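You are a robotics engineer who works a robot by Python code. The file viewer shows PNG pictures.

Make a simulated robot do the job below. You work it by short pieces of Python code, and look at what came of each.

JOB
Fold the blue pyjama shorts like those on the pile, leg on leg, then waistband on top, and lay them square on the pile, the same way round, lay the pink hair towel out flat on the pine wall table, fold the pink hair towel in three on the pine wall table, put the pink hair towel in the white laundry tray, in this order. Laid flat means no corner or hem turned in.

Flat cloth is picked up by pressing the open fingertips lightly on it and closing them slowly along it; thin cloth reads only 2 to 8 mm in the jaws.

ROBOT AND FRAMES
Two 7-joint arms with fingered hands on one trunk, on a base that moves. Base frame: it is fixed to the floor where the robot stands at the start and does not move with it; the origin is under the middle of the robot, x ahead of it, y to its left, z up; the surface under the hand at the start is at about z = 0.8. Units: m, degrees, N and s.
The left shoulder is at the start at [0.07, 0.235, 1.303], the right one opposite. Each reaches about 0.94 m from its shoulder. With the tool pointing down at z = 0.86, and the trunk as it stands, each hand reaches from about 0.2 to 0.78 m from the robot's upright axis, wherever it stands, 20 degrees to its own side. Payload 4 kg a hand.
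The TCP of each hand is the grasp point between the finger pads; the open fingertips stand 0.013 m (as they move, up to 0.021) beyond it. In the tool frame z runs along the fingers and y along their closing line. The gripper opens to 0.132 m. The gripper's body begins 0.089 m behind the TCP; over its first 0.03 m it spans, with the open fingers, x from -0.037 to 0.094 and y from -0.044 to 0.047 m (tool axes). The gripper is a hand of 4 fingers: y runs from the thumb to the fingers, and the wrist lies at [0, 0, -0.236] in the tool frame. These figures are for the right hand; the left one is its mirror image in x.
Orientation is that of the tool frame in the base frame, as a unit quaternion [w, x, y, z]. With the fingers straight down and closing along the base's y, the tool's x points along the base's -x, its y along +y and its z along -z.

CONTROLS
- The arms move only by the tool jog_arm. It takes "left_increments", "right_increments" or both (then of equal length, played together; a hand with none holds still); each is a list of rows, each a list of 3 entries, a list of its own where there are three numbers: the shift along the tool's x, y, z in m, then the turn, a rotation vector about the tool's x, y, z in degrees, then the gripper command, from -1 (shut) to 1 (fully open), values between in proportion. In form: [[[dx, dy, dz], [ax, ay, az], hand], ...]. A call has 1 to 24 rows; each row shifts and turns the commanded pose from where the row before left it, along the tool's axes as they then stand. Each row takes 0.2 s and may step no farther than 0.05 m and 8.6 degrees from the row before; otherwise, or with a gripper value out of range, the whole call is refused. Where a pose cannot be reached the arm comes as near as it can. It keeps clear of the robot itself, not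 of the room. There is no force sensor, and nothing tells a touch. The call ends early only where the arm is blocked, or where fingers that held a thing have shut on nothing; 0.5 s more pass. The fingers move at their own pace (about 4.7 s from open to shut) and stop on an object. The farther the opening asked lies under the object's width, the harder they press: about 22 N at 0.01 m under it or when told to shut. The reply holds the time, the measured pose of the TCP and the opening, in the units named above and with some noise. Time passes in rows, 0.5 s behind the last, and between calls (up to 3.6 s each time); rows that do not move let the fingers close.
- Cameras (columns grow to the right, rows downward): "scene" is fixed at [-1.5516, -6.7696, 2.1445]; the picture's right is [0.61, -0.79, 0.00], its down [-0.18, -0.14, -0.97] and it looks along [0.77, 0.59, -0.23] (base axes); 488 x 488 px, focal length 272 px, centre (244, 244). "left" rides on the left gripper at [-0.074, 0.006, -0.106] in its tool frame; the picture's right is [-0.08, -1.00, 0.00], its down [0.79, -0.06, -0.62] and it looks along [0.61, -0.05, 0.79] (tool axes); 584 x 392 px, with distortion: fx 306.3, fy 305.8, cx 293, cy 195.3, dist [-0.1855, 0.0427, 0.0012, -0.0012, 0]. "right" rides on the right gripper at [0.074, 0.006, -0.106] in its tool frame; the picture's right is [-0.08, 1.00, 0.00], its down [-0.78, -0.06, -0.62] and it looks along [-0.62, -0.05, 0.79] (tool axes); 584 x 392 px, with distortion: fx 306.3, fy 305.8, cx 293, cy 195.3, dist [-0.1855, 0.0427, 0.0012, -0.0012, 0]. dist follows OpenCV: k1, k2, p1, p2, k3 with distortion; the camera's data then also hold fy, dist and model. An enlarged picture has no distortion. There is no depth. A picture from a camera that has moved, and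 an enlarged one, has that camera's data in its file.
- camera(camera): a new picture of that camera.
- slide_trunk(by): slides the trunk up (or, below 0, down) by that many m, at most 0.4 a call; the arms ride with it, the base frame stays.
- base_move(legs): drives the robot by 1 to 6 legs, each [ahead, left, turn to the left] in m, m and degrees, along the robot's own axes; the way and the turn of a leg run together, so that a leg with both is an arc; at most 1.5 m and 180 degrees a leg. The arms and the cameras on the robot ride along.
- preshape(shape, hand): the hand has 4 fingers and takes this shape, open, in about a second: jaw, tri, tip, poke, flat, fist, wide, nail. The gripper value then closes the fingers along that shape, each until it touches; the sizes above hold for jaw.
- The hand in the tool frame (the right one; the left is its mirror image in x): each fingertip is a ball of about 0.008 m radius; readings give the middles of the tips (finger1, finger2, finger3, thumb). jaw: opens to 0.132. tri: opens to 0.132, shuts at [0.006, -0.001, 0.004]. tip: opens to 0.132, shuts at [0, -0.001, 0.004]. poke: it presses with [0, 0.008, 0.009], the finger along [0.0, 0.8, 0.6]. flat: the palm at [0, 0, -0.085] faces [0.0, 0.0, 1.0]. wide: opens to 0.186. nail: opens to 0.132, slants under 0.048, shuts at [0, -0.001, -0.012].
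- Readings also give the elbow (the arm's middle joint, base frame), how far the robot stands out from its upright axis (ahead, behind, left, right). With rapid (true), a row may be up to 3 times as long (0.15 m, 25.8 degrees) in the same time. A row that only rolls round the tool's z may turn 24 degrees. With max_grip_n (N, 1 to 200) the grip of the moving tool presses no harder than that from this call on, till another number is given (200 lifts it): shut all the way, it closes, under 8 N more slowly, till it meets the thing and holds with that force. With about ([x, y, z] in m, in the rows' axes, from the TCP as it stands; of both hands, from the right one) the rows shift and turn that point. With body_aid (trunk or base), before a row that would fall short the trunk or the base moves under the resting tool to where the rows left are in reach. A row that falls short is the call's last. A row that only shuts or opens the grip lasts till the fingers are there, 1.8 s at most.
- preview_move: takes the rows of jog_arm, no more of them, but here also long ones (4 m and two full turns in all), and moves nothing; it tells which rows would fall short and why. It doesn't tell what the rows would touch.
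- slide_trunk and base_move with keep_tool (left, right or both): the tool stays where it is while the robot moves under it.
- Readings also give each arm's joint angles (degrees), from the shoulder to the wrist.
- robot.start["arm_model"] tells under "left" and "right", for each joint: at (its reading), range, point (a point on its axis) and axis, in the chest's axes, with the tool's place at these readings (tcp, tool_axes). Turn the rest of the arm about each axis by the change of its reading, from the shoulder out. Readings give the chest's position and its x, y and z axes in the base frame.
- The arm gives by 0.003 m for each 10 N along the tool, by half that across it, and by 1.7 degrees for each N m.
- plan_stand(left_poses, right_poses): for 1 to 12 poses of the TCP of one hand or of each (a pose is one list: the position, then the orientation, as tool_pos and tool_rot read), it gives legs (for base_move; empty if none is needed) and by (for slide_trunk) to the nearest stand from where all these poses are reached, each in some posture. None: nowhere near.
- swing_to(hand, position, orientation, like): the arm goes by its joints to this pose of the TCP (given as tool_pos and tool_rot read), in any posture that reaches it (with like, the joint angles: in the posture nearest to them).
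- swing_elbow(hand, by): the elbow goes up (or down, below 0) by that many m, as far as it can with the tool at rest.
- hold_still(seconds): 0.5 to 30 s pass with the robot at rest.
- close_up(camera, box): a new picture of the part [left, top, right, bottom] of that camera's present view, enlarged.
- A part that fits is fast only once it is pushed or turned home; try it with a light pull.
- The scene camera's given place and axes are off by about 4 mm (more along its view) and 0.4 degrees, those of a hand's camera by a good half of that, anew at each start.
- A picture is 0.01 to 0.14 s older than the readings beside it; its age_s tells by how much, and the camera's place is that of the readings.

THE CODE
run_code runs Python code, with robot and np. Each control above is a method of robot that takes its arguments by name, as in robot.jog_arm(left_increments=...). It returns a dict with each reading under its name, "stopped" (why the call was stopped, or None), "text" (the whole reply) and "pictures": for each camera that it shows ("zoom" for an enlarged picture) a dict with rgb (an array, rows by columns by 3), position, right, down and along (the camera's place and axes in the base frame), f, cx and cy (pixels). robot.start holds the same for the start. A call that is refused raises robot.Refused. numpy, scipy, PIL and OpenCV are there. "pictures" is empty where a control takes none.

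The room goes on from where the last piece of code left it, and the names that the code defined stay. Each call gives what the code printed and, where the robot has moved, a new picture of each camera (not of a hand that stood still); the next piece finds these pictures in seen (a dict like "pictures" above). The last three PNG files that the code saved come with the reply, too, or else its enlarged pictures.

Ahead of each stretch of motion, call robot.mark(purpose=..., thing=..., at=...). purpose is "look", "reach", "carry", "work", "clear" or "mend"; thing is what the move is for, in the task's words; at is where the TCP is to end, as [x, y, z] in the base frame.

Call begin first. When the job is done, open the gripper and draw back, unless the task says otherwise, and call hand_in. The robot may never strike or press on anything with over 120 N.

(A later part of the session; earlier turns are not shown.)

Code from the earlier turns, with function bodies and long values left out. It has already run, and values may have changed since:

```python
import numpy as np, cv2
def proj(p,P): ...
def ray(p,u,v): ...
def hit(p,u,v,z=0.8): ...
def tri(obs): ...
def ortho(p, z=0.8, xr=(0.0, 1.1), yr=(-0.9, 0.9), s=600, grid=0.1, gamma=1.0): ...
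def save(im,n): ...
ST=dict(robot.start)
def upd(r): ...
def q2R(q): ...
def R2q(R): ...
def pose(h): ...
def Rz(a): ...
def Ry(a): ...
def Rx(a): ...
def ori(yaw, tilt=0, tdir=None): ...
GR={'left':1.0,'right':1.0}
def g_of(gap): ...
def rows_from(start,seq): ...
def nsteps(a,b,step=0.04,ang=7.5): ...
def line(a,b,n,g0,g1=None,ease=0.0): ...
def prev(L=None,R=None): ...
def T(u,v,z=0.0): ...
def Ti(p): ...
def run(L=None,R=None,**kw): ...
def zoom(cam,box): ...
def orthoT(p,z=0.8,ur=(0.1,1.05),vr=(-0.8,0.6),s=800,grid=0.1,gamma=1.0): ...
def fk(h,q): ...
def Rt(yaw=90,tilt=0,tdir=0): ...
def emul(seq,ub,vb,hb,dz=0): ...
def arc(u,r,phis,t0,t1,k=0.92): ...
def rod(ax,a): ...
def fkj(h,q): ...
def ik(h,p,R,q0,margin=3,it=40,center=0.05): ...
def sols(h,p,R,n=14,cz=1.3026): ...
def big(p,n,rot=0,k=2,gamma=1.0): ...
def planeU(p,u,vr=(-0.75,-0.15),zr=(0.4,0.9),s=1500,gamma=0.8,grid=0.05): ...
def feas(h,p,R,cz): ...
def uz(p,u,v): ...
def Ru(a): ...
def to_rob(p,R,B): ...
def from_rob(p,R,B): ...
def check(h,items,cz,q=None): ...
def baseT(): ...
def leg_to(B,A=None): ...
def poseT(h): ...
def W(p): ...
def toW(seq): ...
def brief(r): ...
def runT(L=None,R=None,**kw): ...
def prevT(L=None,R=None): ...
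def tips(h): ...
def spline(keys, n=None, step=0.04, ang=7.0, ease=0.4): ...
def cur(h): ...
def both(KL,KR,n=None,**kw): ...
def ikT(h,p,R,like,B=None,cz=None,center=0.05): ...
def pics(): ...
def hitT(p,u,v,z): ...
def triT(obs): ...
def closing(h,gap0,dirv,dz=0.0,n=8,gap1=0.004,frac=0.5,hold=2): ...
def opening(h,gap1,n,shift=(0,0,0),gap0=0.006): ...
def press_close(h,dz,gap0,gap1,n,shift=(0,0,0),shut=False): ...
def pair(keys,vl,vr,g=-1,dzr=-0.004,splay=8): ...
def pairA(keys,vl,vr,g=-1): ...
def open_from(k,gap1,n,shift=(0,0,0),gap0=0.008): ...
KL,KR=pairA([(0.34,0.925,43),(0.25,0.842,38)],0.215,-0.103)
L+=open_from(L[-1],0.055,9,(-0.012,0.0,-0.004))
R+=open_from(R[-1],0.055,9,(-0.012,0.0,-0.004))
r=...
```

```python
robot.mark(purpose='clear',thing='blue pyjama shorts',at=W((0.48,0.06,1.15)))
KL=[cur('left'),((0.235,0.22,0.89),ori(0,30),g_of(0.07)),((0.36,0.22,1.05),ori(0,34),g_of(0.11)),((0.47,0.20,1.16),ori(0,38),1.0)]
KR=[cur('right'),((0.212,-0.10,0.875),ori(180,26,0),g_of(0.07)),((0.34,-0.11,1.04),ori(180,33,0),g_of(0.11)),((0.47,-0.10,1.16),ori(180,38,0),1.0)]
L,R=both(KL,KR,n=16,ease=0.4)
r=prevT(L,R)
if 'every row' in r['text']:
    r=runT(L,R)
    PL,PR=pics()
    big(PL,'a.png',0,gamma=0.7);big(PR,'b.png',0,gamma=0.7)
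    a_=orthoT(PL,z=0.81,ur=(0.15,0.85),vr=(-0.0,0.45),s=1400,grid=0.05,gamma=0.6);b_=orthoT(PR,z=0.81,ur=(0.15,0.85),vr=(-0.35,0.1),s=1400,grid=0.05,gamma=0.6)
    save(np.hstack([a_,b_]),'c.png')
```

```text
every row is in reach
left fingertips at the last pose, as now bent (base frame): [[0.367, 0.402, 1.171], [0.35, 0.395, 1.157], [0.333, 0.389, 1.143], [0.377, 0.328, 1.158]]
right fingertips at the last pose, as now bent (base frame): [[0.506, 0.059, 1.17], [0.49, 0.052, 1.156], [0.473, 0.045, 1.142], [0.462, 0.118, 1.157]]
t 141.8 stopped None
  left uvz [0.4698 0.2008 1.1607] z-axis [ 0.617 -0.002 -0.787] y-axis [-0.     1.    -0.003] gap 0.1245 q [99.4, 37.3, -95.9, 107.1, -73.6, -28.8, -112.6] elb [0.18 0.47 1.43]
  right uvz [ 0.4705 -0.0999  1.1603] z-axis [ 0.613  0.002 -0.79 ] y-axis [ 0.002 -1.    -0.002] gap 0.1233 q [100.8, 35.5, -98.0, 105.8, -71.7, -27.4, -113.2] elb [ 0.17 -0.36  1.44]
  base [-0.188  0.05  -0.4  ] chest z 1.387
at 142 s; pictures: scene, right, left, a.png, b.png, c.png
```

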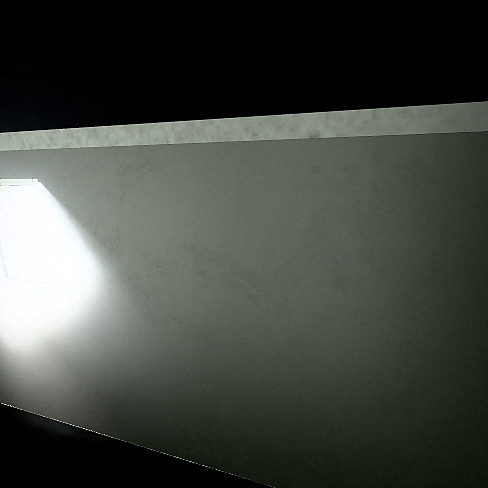

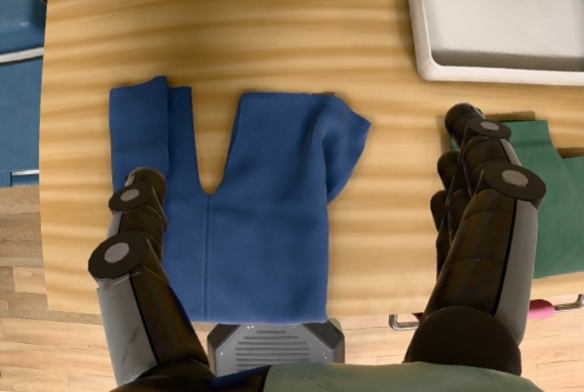

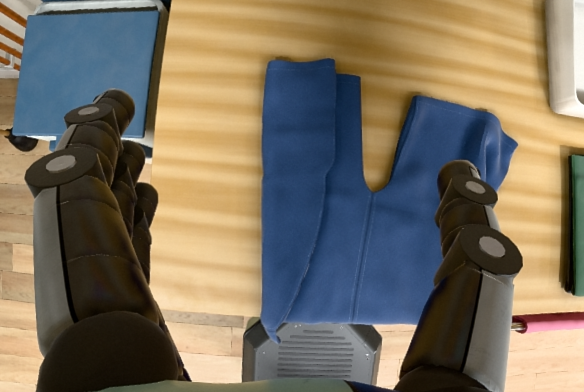

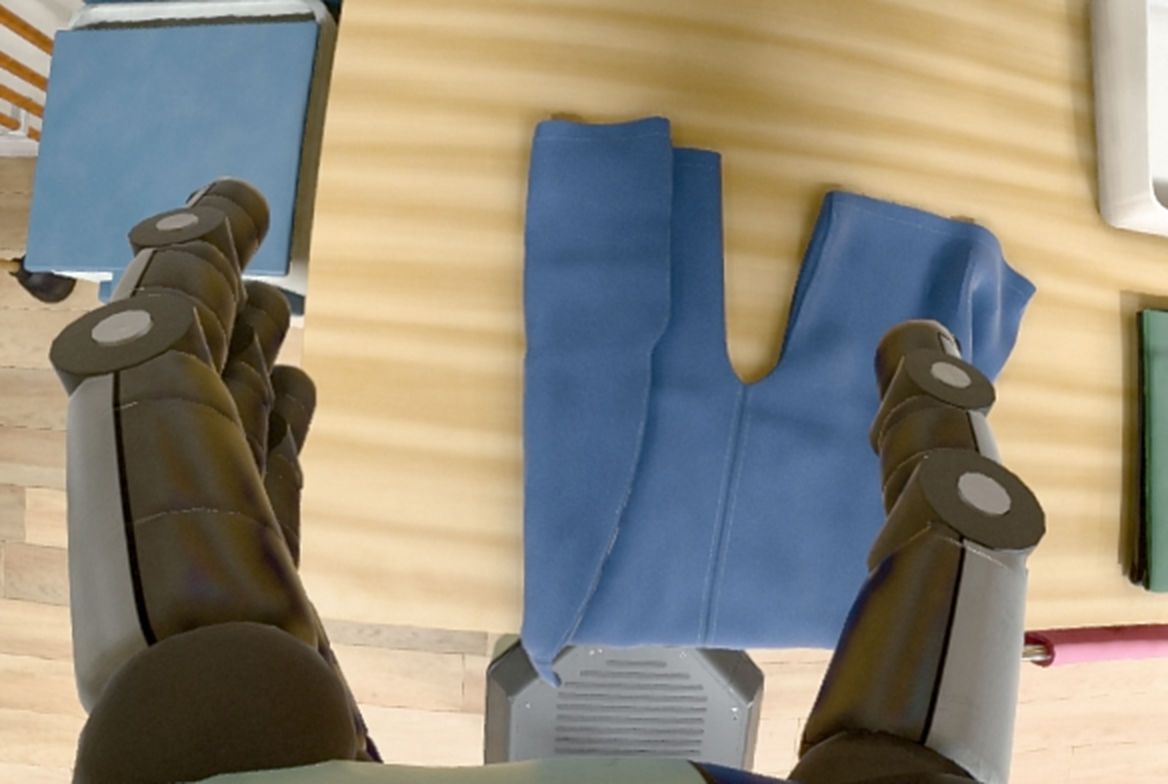

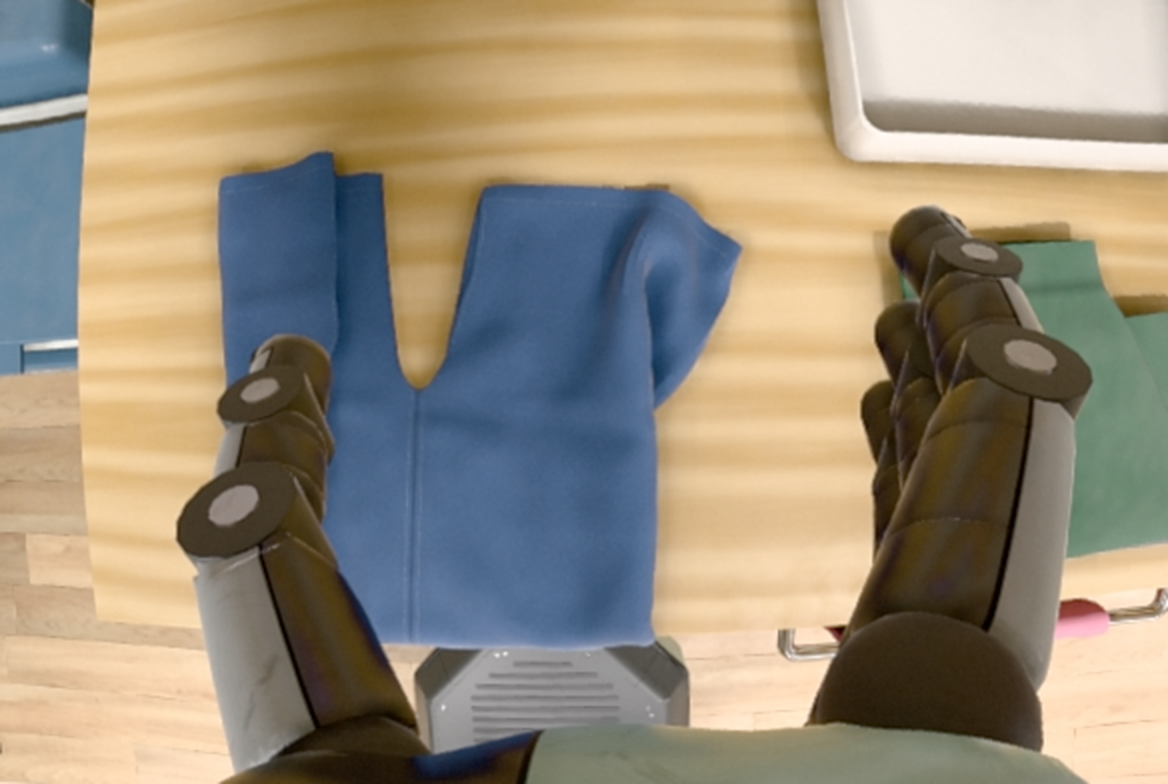

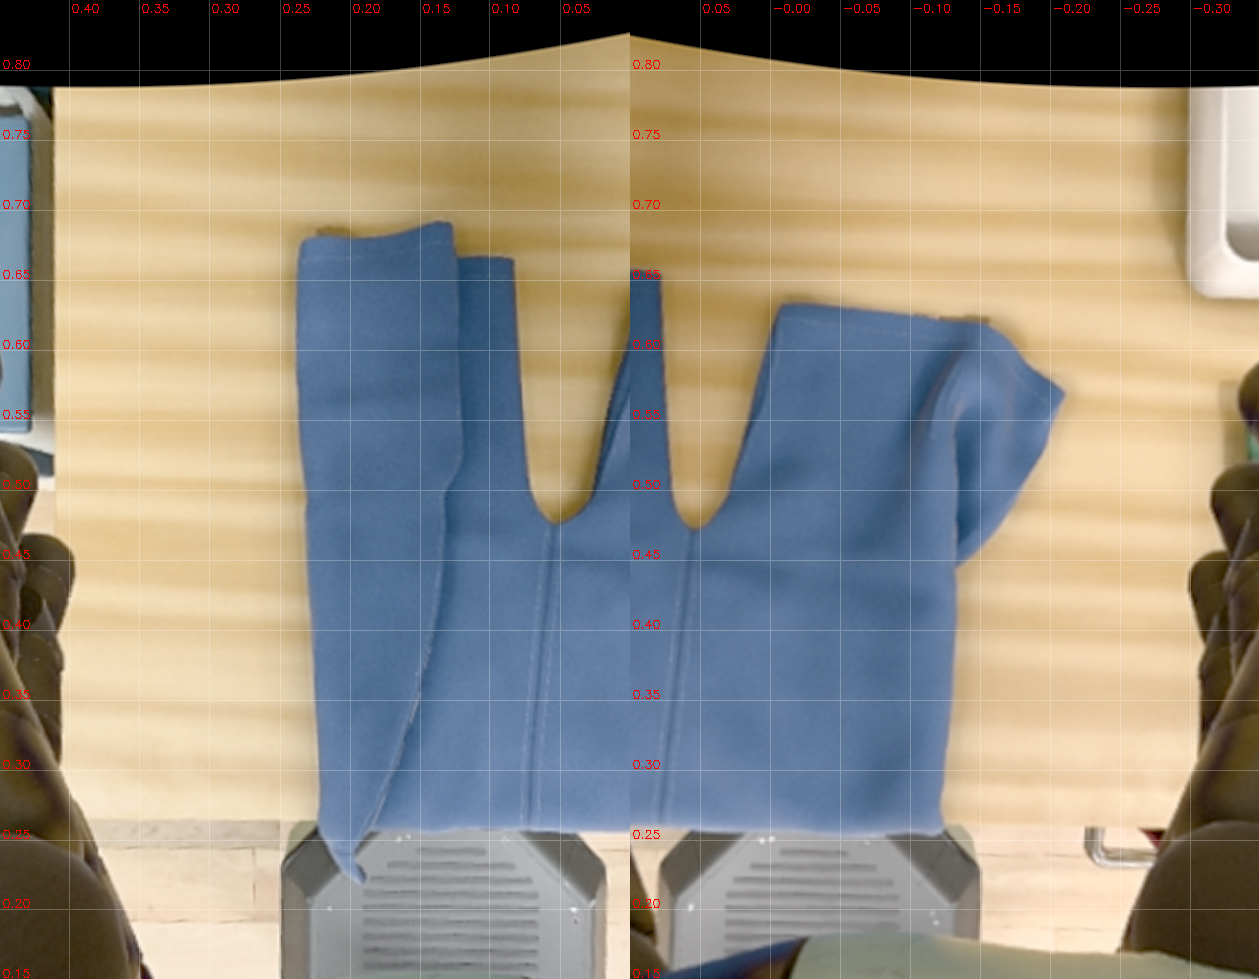

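```python
ZL=zoom('left',[230,240,400,370]);big(ZL,'a.png',0,gamma=0.6)
ZR=zoom('right',[280,70,400,220]);big(ZR,'b.png',0,gamma=0.6)
print('waist corner L',hitT(PL,279,343,0.81))
for B in[(0.03,-0.10,25),(0.03,-0.13,30)]:
  for cz in(1.28,):
    print(B,cz)
    check('right',[((0.57,-0.185,0.817),ori(145),B),((0.655,-0.235,0.93),ori(170),B),((0.675,-0.235,0.825),Ru(-20)@ori(180),B),((0.67,0.15,0.82),ori(180),B),((0.66,0.03,1.08),ori(180,25,0),B),((0.67,-0.23,0.83),Ru(-15)@ori(180),B)],cz)
    check('left',[((0.285,0.19,0.82),ori(0),B),((0.29,0.06,1.0),ori(0),B),((0.285,-0.125,0.83),Ru(-15)@ori(0),B)],cz)
```

```text
waist corner L [0.2193 0.1899 0.81  ]
(0.03, -0.1, 25) 1.28
right [ 0.57 -0.18  0.82] err 0.000 [  98.   50. -131.  108.  -55.   -5.  -66.] elb [ 0.52 -0.41  1.29] wr [ 0.57 -0.19  1.05]
right [ 0.66 -0.24  0.93] err 0.000 [ 114.   56. -132.  100.  -66.   10. -104.] elb [ 0.49 -0.44  1.35] wr [ 0.65 -0.23  1.17]
right [ 0.68 -0.24  0.82] err 0.000 [  97.   32. -137.   79.  -68.    7. -109.] elb [ 0.54 -0.31  1.29] wr [ 0.67 -0.15  1.05]
right [0.67 0.15 0.82] err 0.006 [  83.  -14. -144.   24.  -54.   42.  -99.] elb [ 0.44 -0.05  1.21] wr [0.66 0.14 1.06]
right [0.66 0.03 1.08] err 0.000 [ 115.   22. -111.   96.  -80.   -3.  -83.] elb [ 0.51 -0.25  1.41] wr [0.56 0.03 1.29]
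right [ 0.67 -0.23  0.83] err 0.000 [  94.   40. -126.   82.  -71.    2. -112.] elb [ 0.54 -0.35  1.28] wr [ 0.67 -0.17  1.06]
left [0.28 0.19 0.82] err 0.000 [  99.   27. -135.  126.  -51.  -15. -115.] elb [0.22 0.4  1.31] wr [0.28 0.19 1.06]
left [0.29 0.06 1.  ] err 0.000 [ 118.   12. -108.  137.  -63.   11.  -82.] elb [0.25 0.32 1.43] wr [0.29 0.06 1.24]
left [ 0.28 -0.12  0.83] err 0.000 [  89.  -10. -119.  115.  -49.  -14.  -86.] elb [0.34 0.2  1.26] wr [ 0.28 -0.06  1.06]
(0.03, -0.13, 30) 1.28
right [ 0.57 -0.18  0.82] err 0.000 [  98.   53. -131.  110.  -56.   -7.  -62.] elb [ 0.54 -0.41  1.29] wr [ 0.57 -0.19  1.05]
right [ 0.66 -0.24  0.93] err 0.000 [ 115.   61. -131.  103.  -68.    7. -101.] elb [ 0.51 -0.46  1.34] wr [ 0.65 -0.23  1.17]
right [ 0.68 -0.24  0.82] err 0.000 [  97.   37. -136.   82.  -69.    6. -106.] elb [ 0.56 -0.32  1.29] wr [ 0.67 -0.15  1.05]
right [0.67 0.15 0.82] err 0.005 [  82.  -12. -144.   21.  -55.   43.  -98.] elb [ 0.45 -0.06  1.21] wr [0.67 0.15 1.06]
right [0.66 0.03 1.08] err 0.000 [ 116.   24. -113.   96.  -80.   -2.  -80.] elb [ 0.52 -0.25  1.42] wr [0.56 0.03 1.29]
right [ 0.67 -0.23  0.83] err 0.000 [  95.   43. -128.   85.  -70.    2. -108.] elb [ 0.55 -0.35  1.29] wr [ 0.67 -0.17  1.06]
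left [0.28 0.19 0.82] err 0.000 [ 100.   25. -135.  121.  -49.  -11. -122.] elb [0.19 0.38 1.32] wr [0.28 0.19 1.06]
left [0.29 0.06 1.  ] err 0.000 [ 119.   13. -110.  134.  -61.   12.  -91.] elb [0.21 0.31 1.44] wr [0.29 0.06 1.24]
left [ 0.28 -0.12  0.83] err 0.000 [  90.   -9. -120.  115.  -48.  -13.  -91.] elb [0.31 0.21 1.26] wr [ 0.28 -0.06  1.06]
at 142 s; pictures: a.png, b.png
```

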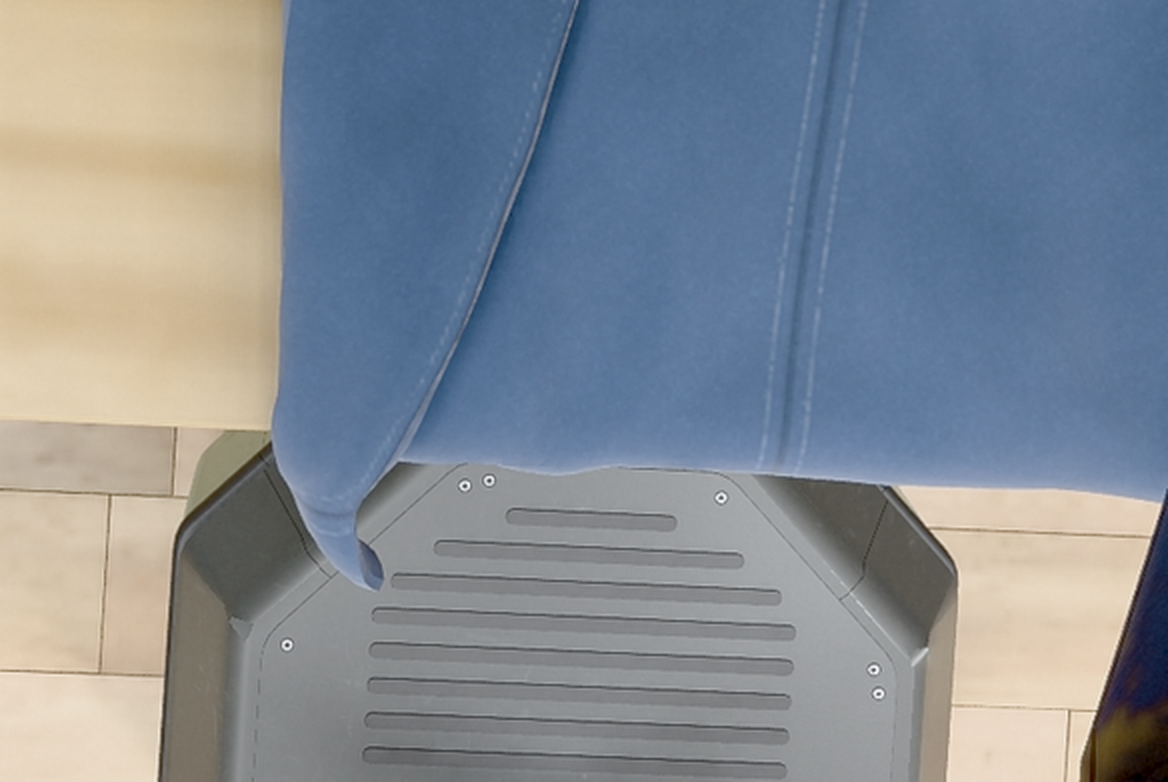

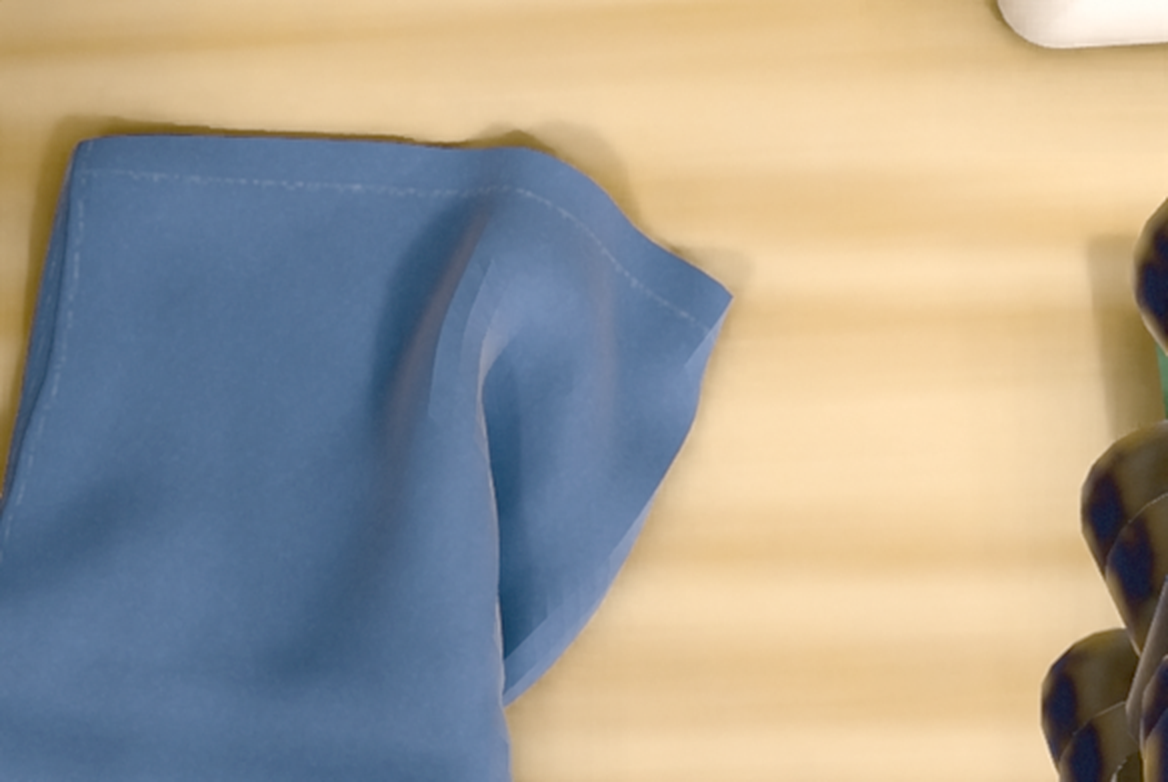

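```python
robot.mark(purpose='mend',thing='blue pyjama shorts: pull the right leg flat',at=W((0.57,-0.18,0.817)))
r=upd(robot.slide_trunk(by=-0.125))
r=upd(robot.base_move(legs=[leg_to((0.045,-0.07,25))]));brief(r)
e2=np.array([-0.88,0.47,0]);e1=np.array([0.47,0.88,0]);c0=np.array([0.569,-0.209,0])
pg=c0+0.03*e1+0.026*e2;print(pg)
RA=ori(152)
KL=[cur('left'),((0.36,0.21,1.0),ori(0,12),g_of(0.08))]
KR=[cur('right'),(pg+[0.01,0.02,0.93],ori(160,8,0),g_of(0.06)),(pg+[0,0,0.86],RA,g_of(0.048))]
L,R=both(KL,KR,n=16)
r=prevT(L,R)
if 'every row' in r['text']:
    r=runT(L,R)
    PL,PR=pics()
    big(PL,'a.png',0,gamma=0.7);big(PR,'b.png',0,gamma=0.6)
    save(orthoT(PR,z=0.81,ur=(0.45,0.7),vr=(-0.3,-0.05),s=3000,grid=0.02,gamma=0.6),'c.png')
```

```text
t 146.5 stopped None
  left uvz [0.5741 0.3471 1.0353] z-axis [ 0.558  0.263 -0.787] y-axis [-0.43   0.903 -0.003] gap 0.1321 q [99.7, 37.2, -96.5, 107.1, -73.2, -28.6, -112.5] elb [0.2  0.46 1.31]
  right uvz [0.7044 0.0759 1.0345] z-axis [ 0.552  0.265 -0.79 ] y-axis [ 0.431 -0.902 -0.001] gap 0.1319 q [101.3, 35.4, -98.9, 105.8, -71.1, -27.2, -113.1] elb [ 0.55 -0.29  1.32]
  base [ 0.044 -0.072 24.6  ] chest z 1.2628
[ 0.56022 -0.17038  0.     ]
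every row is in reach
left fingertips at the last pose, as now bent (base frame): [[0.249, 0.407, 1.0], [0.228, 0.398, 0.995], [0.207, 0.39, 0.989], [0.284, 0.259, 0.997]]
right fingertips at the last pose, as now bent (base frame): [[0.598, -0.024, 0.854], [0.575, -0.022, 0.854], [0.553, -0.02, 0.855], [0.591, 0.127, 0.856]]
t 150.1 stopped None
  left uvz [0.3601 0.2092 0.9999] z-axis [ 0.212 -0.001 -0.977] y-axis [-0.002  1.    -0.001] gap 0.0808 q [112.6, 38.2, -104.6, 138.6, -73.2, -0.7, -104.9] elb [0.18 0.46 1.37]
  right uvz [ 0.5598 -0.1717  0.8594] z-axis [ 0.007  0.001 -1.   ] y-axis [-0.469 -0.883 -0.004] gap 0.0465 q [103.0, 58.3, -124.5, 119.5, -66.1, -5.7, -69.1] elb [ 0.51 -0.43  1.29]
  base [ 0.044 -0.072 24.6  ] chest z 1.2618
at 150 s; pictures: scene, right, left, a.png, b.png, c.png
```

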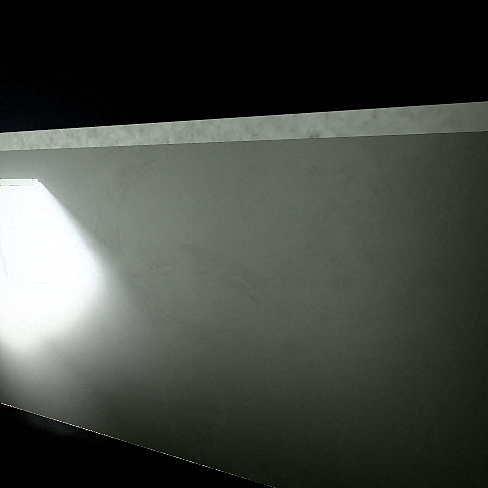

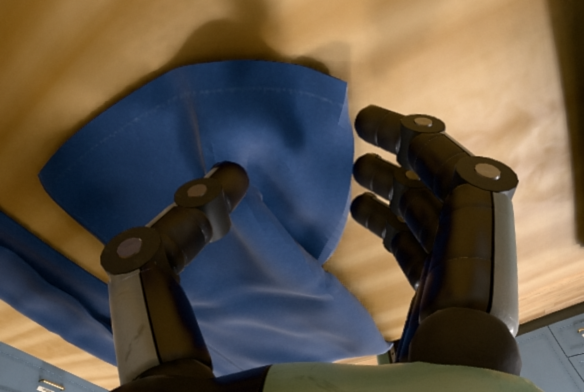

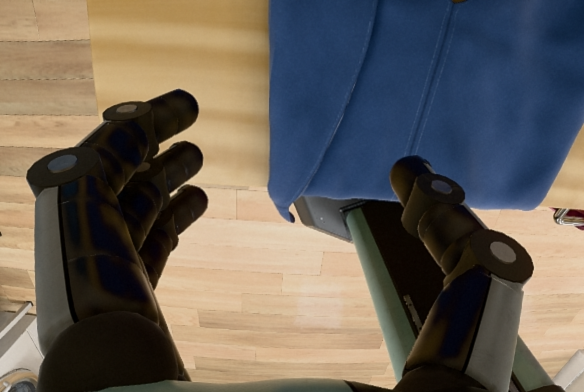

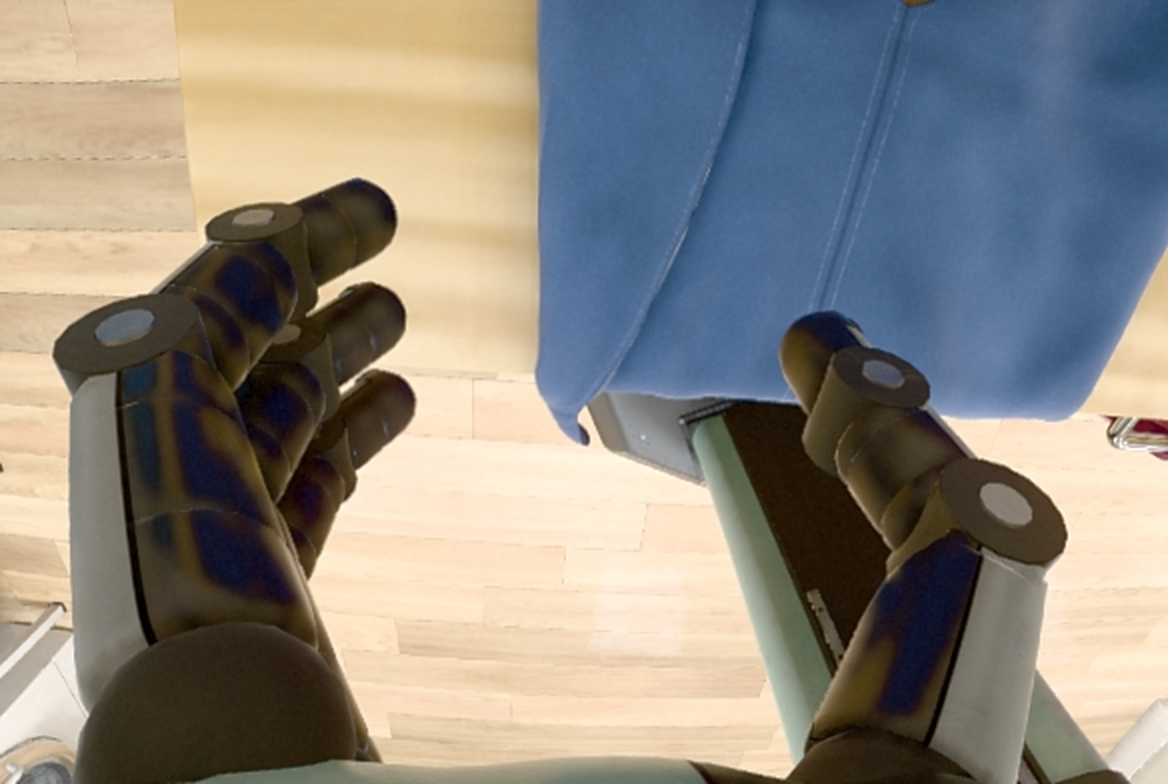

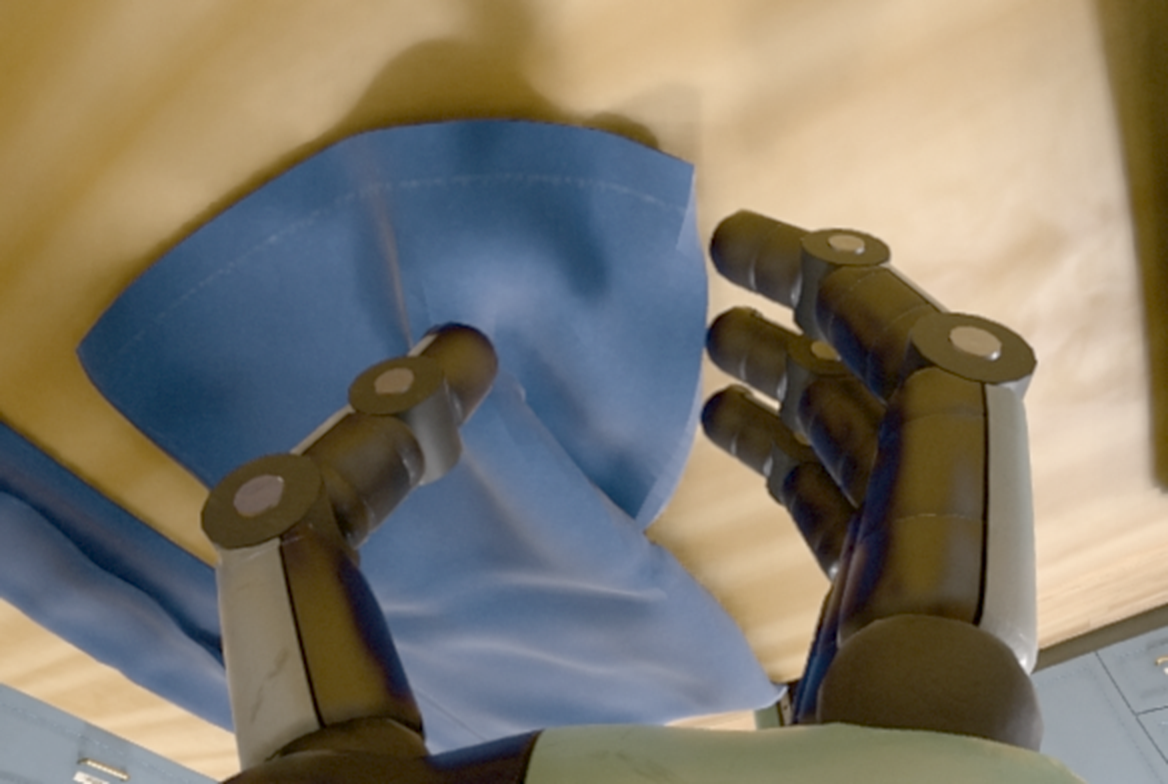

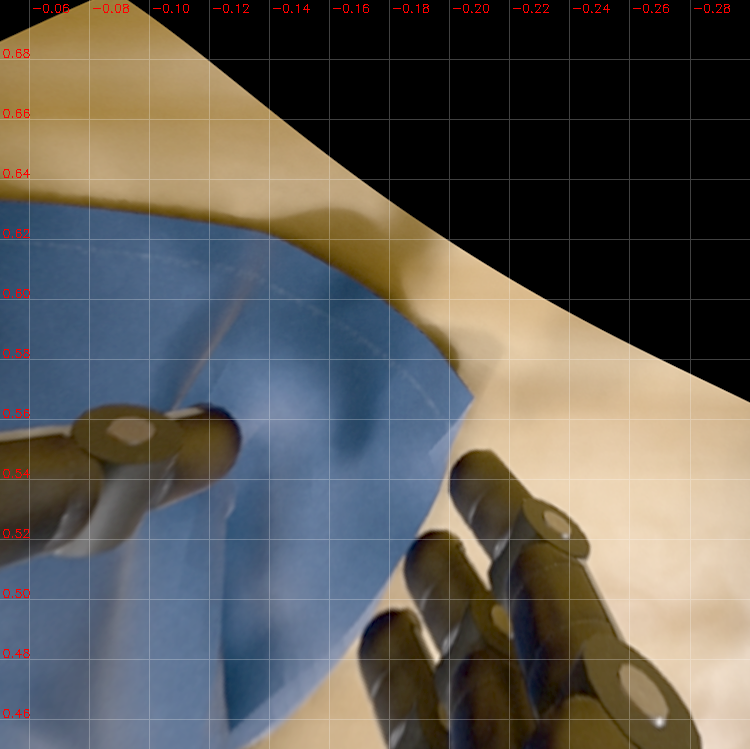

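```python
_,R=both(None,[cur('right'),((0.56,-0.172,0.83),RA,GR['right']),((0.56,-0.172,0.8145),RA,GR['right'])],n=6,ease=0.6)
k=R[-1];g0=0.047
for i in range(1,10):
    gp=g0+(0.005-g0)*i/9;R.append((k[0]+e1*(g0-gp)*0.3+[0,0,-0.001*i/9],RA,g_of(gp)))
R.append((R[-1][0],RA,-1.0))
r=runT(None,R);print(ST['right_fingertips'])
PR=robot.camera(camera='right')['pictures']['right'];big(PR,'b.png',0,gamma=0.55)
```

```text
t 153.8 stopped None
  left uvz [0.3601 0.2097 0.9997] z-axis [ 0.212 -0.001 -0.977] y-axis [-0.002  1.    -0.001] gap 0.0802 q [112.5, 38.2, -104.7, 138.5, -73.2, -0.7, -105.1] elb [0.18 0.46 1.37]
  right uvz [ 0.566  -0.1604  0.8151] z-axis [-0.005 -0.002 -1.   ] y-axis [-0.467 -0.884  0.004] gap 0.0101 q [94.0, 54.9, -121.5, 113.0, -63.1, -8.3, -71.8] elb [ 0.52 -0.41  1.26]
  base [ 0.044 -0.072 24.6  ] chest z 1.2621
[[0.0231, 0.0065, 0.0023], [-0.0001, 0.0136, 0.0053], [-0.0232, 0.0081, 0.0027], [0.0005, -0.0062, -0.001]]
at 154 s; pictures: scene, right, b.png
```

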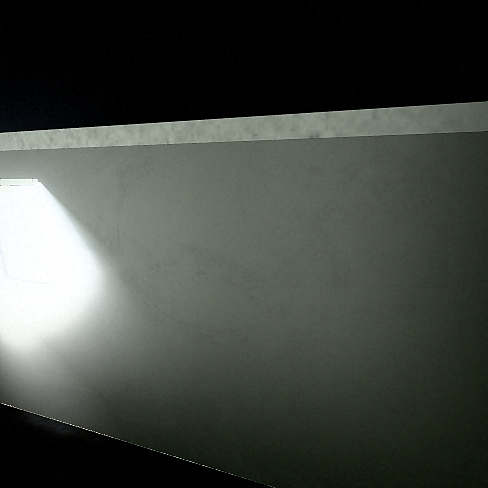

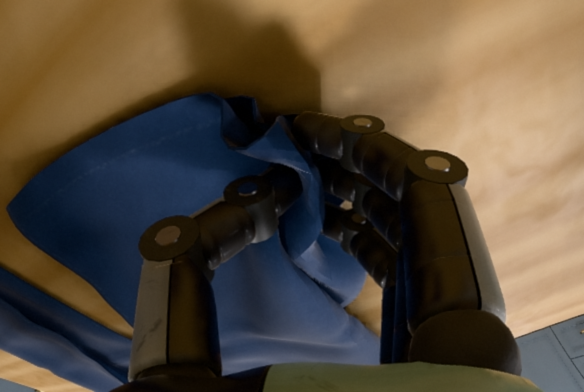

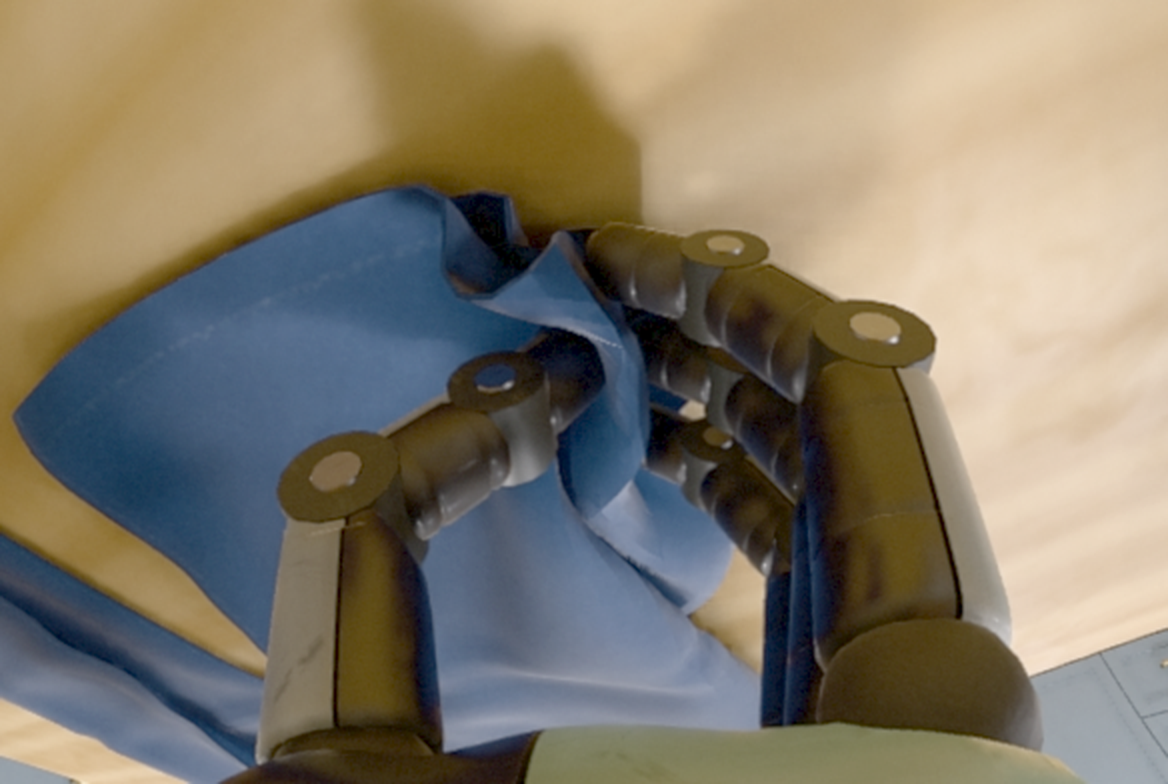

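```python
_,R=both(None,[cur('right'),((0.595,-0.195,0.885),ori(160),-1),((0.645,-0.22,0.915),Ru(-6)@ori(172),-1)],n=9,ease=0.4)
r=prevT(None,R)
if 'every row' in r['text']:
    r=runT(None,R)
    PL,PR=pics()
    big(PL,'a.png',0,gamma=0.7);big(PR,'b.png',0,gamma=0.6)
    a_=orthoT(PL,z=0.81,ur=(0.15,0.75),vr=(-0.3,0.3),s=1000,grid=0.05,gamma=0.6);b_=orthoT(PR,z=0.81,ur=(0.15,0.75),vr=(-0.35,0.25),s=1000,grid=0.05,gamma=0.6)
    save(np.hstack([a_,b_]),'c.png')
```

```text
every row is in reach
right fingertips at the last pose, as now bent (base frame): [[0.704, 0.037, 0.913], [0.684, 0.024, 0.91], [0.66, 0.024, 0.911], [0.679, 0.044, 0.913]]
t 156.1 stopped None
  left uvz [0.3602 0.2098 0.9999] z-axis [ 0.212 -0.001 -0.977] y-axis [-0.002  1.    -0.001] gap 0.0802 q [112.4, 38.2, -104.8, 138.6, -73.2, -0.9, -105.0] elb [0.18 0.46 1.37]
  right uvz [ 0.6454 -0.2204  0.9138] z-axis [-0.005 -0.104 -0.995] y-axis [-0.14  -0.985  0.104] gap 0.0084 q [108.0, 57.7, -121.6, 104.1, -77.6, 3.4, -102.8] elb [ 0.51 -0.42  1.31]
  base [ 0.044 -0.072 24.6  ] chest z 1.2633
at 157 s; pictures: scene, right, a.png, b.png, c.png
```

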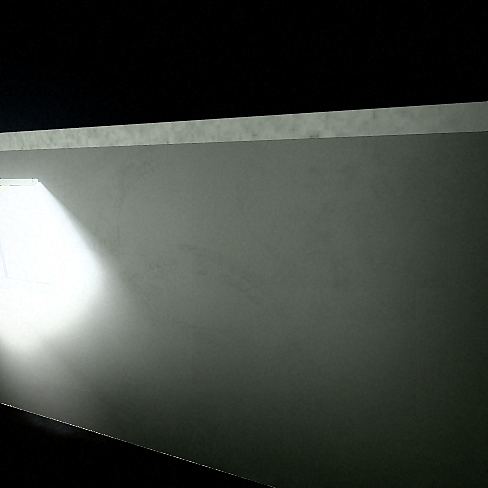

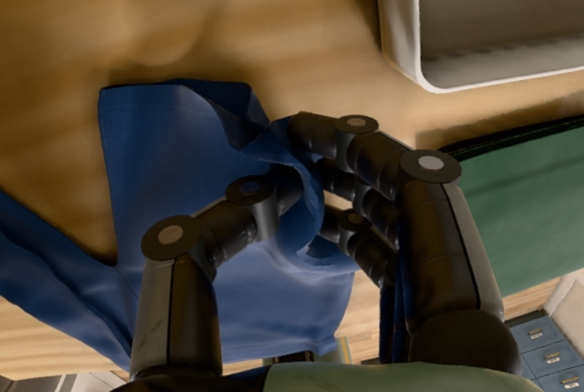

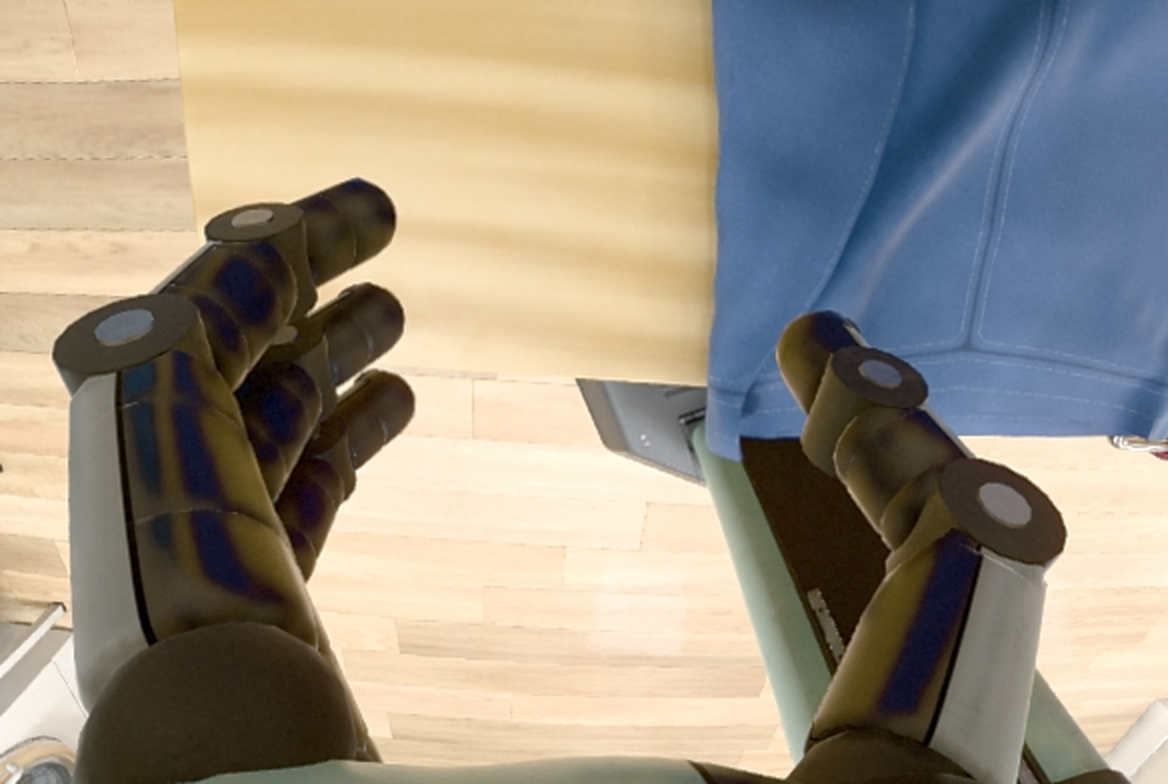

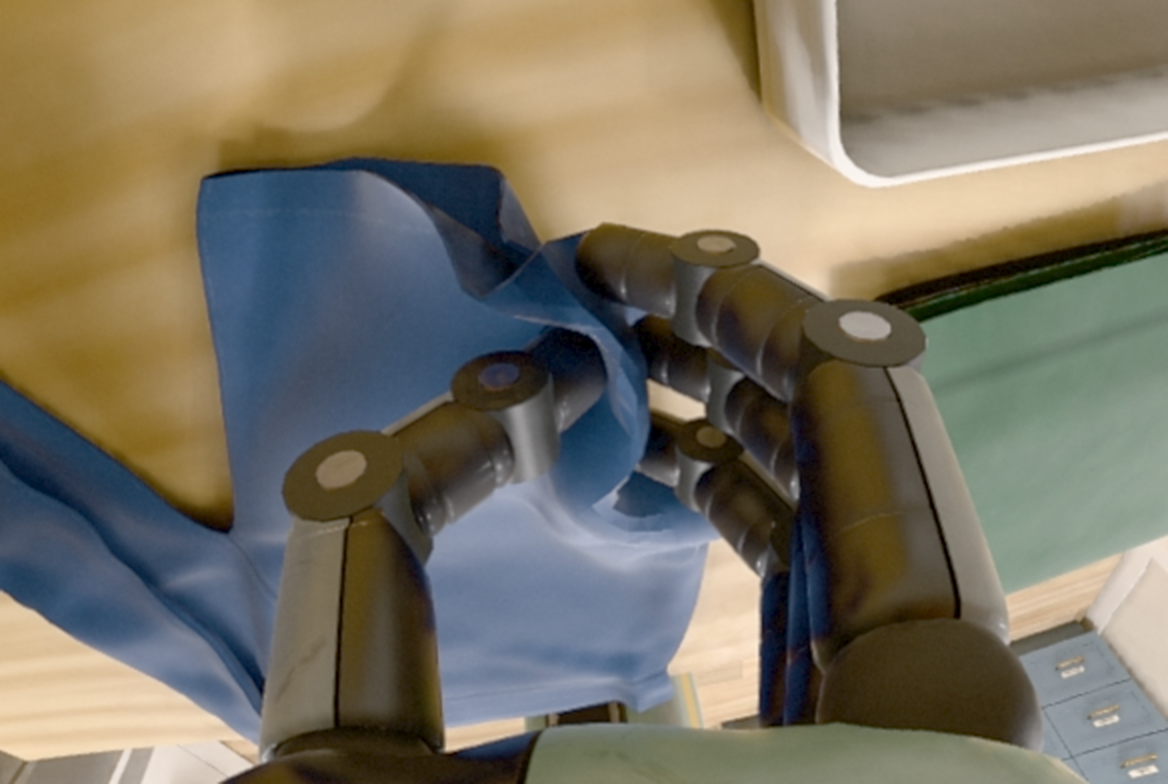

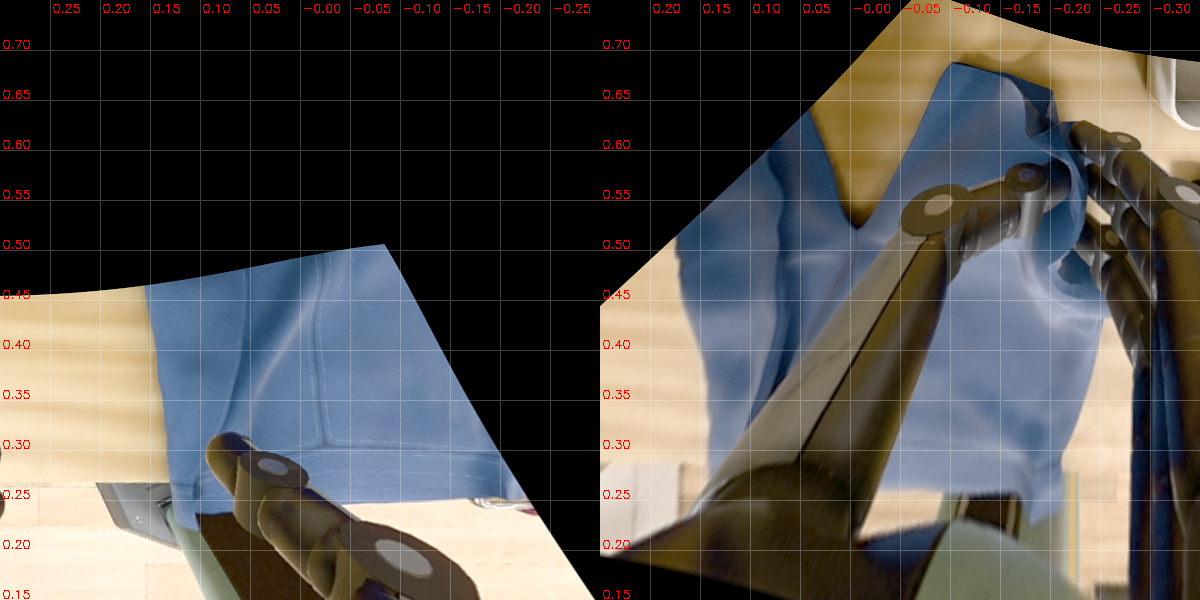

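```python
robot.mark(purpose='mend',thing='blue pyjama shorts: slide them clear of the tray',at=W((0.44,0.18,0.818)))
KL=[cur('left'),((0.43,0.115,0.88),ori(60,3,0),g_of(0.08)),((0.44,0.105,0.84),ori(75),g_of(0.08)),((0.44,0.105,0.8175),ori(75),g_of(0.08))]
KR=[cur('right'),((0.665,-0.215,0.85),Ru(-12)@ori(176),-1)]
L,R=both(KL,KR,n=13,ease=0.5)
r=prevT(L,R)
if 'every row' in r['text']:
    r=runT(L,R)
    p,R_=poseT('left')
    L=line((p,R_),(p+[0,0.075,0],R_),8,GR['left'],ease=0.5)
    r=runT(L)
    PL,PR=pics()
    big(PL,'a.png',0,gamma=0.7);big(PR,'b.png',0,gamma=0.6)
    a_=orthoT(PL,z=0.81,ur=(0.15,0.75),vr=(-0.3,0.3),s=1000,grid=0.05,gamma=0.6);b_=orthoT(PR,z=0.81,ur=(0.15,0.75),vr=(-0.35,0.25),s=1000,grid=0.05,gamma=0.6)
    save(np.hstack([a_,b_]),'c.png')
```

```text
every row is in reach
left fingertips at the last pose, as now bent (base frame): [[0.317, 0.279, 0.812], [0.319, 0.256, 0.812], [0.322, 0.233, 0.812], [0.417, 0.268, 0.813]]
right fingertips at the last pose, as now bent (base frame): [[0.72, 0.054, 0.848], [0.701, 0.037, 0.847], [0.677, 0.037, 0.847], [0.695, 0.056, 0.849]]
t 159.8 stopped None
  left uvz [0.439  0.104  0.8204] z-axis [-0.004  0.003 -1.   ] y-axis [-0.965  0.261  0.004] gap 0.0798 q [89.4, 7.2, -113.2, 99.3, -67.3, -4.3, -38.7] elb [0.32 0.33 1.25]
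  right uvz [ 0.6653 -0.2147  0.8504] z-axis [ 0.007 -0.208 -0.978] y-axis [-0.072 -0.976  0.207] gap 0.0057 q [100.0, 47.9, -125.3, 94.2, -72.9, 0.1, -106.2] elb [ 0.54 -0.37  1.29]
  base [ 0.044 -0.072 24.6  ] chest z 1.2636
t 162.0 stopped None
  left uvz [0.4395 0.177  0.8205] z-axis [-0.006 -0.001 -1.   ] y-axis [-0.965  0.262  0.006] gap 0.079 q [90.9, 16.9, -115.2, 100.8, -65.4, -3.6, -47.2] elb [0.29 0.38 1.26]
  right uvz [ 0.6646 -0.2137  0.8498] z-axis [ 0.006 -0.206 -0.979] y-axis [-0.071 -0.976  0.205] gap 0.0055 q [100.0, 47.9, -125.2, 94.2, -72.8, 0.2, -106.2] elb [ 0.54 -0.37  1.29]
  base [ 0.044 -0.072 24.6  ] chest z 1.2633
at 162 s; pictures: scene, right, left, a.png, b.png, c.png
```

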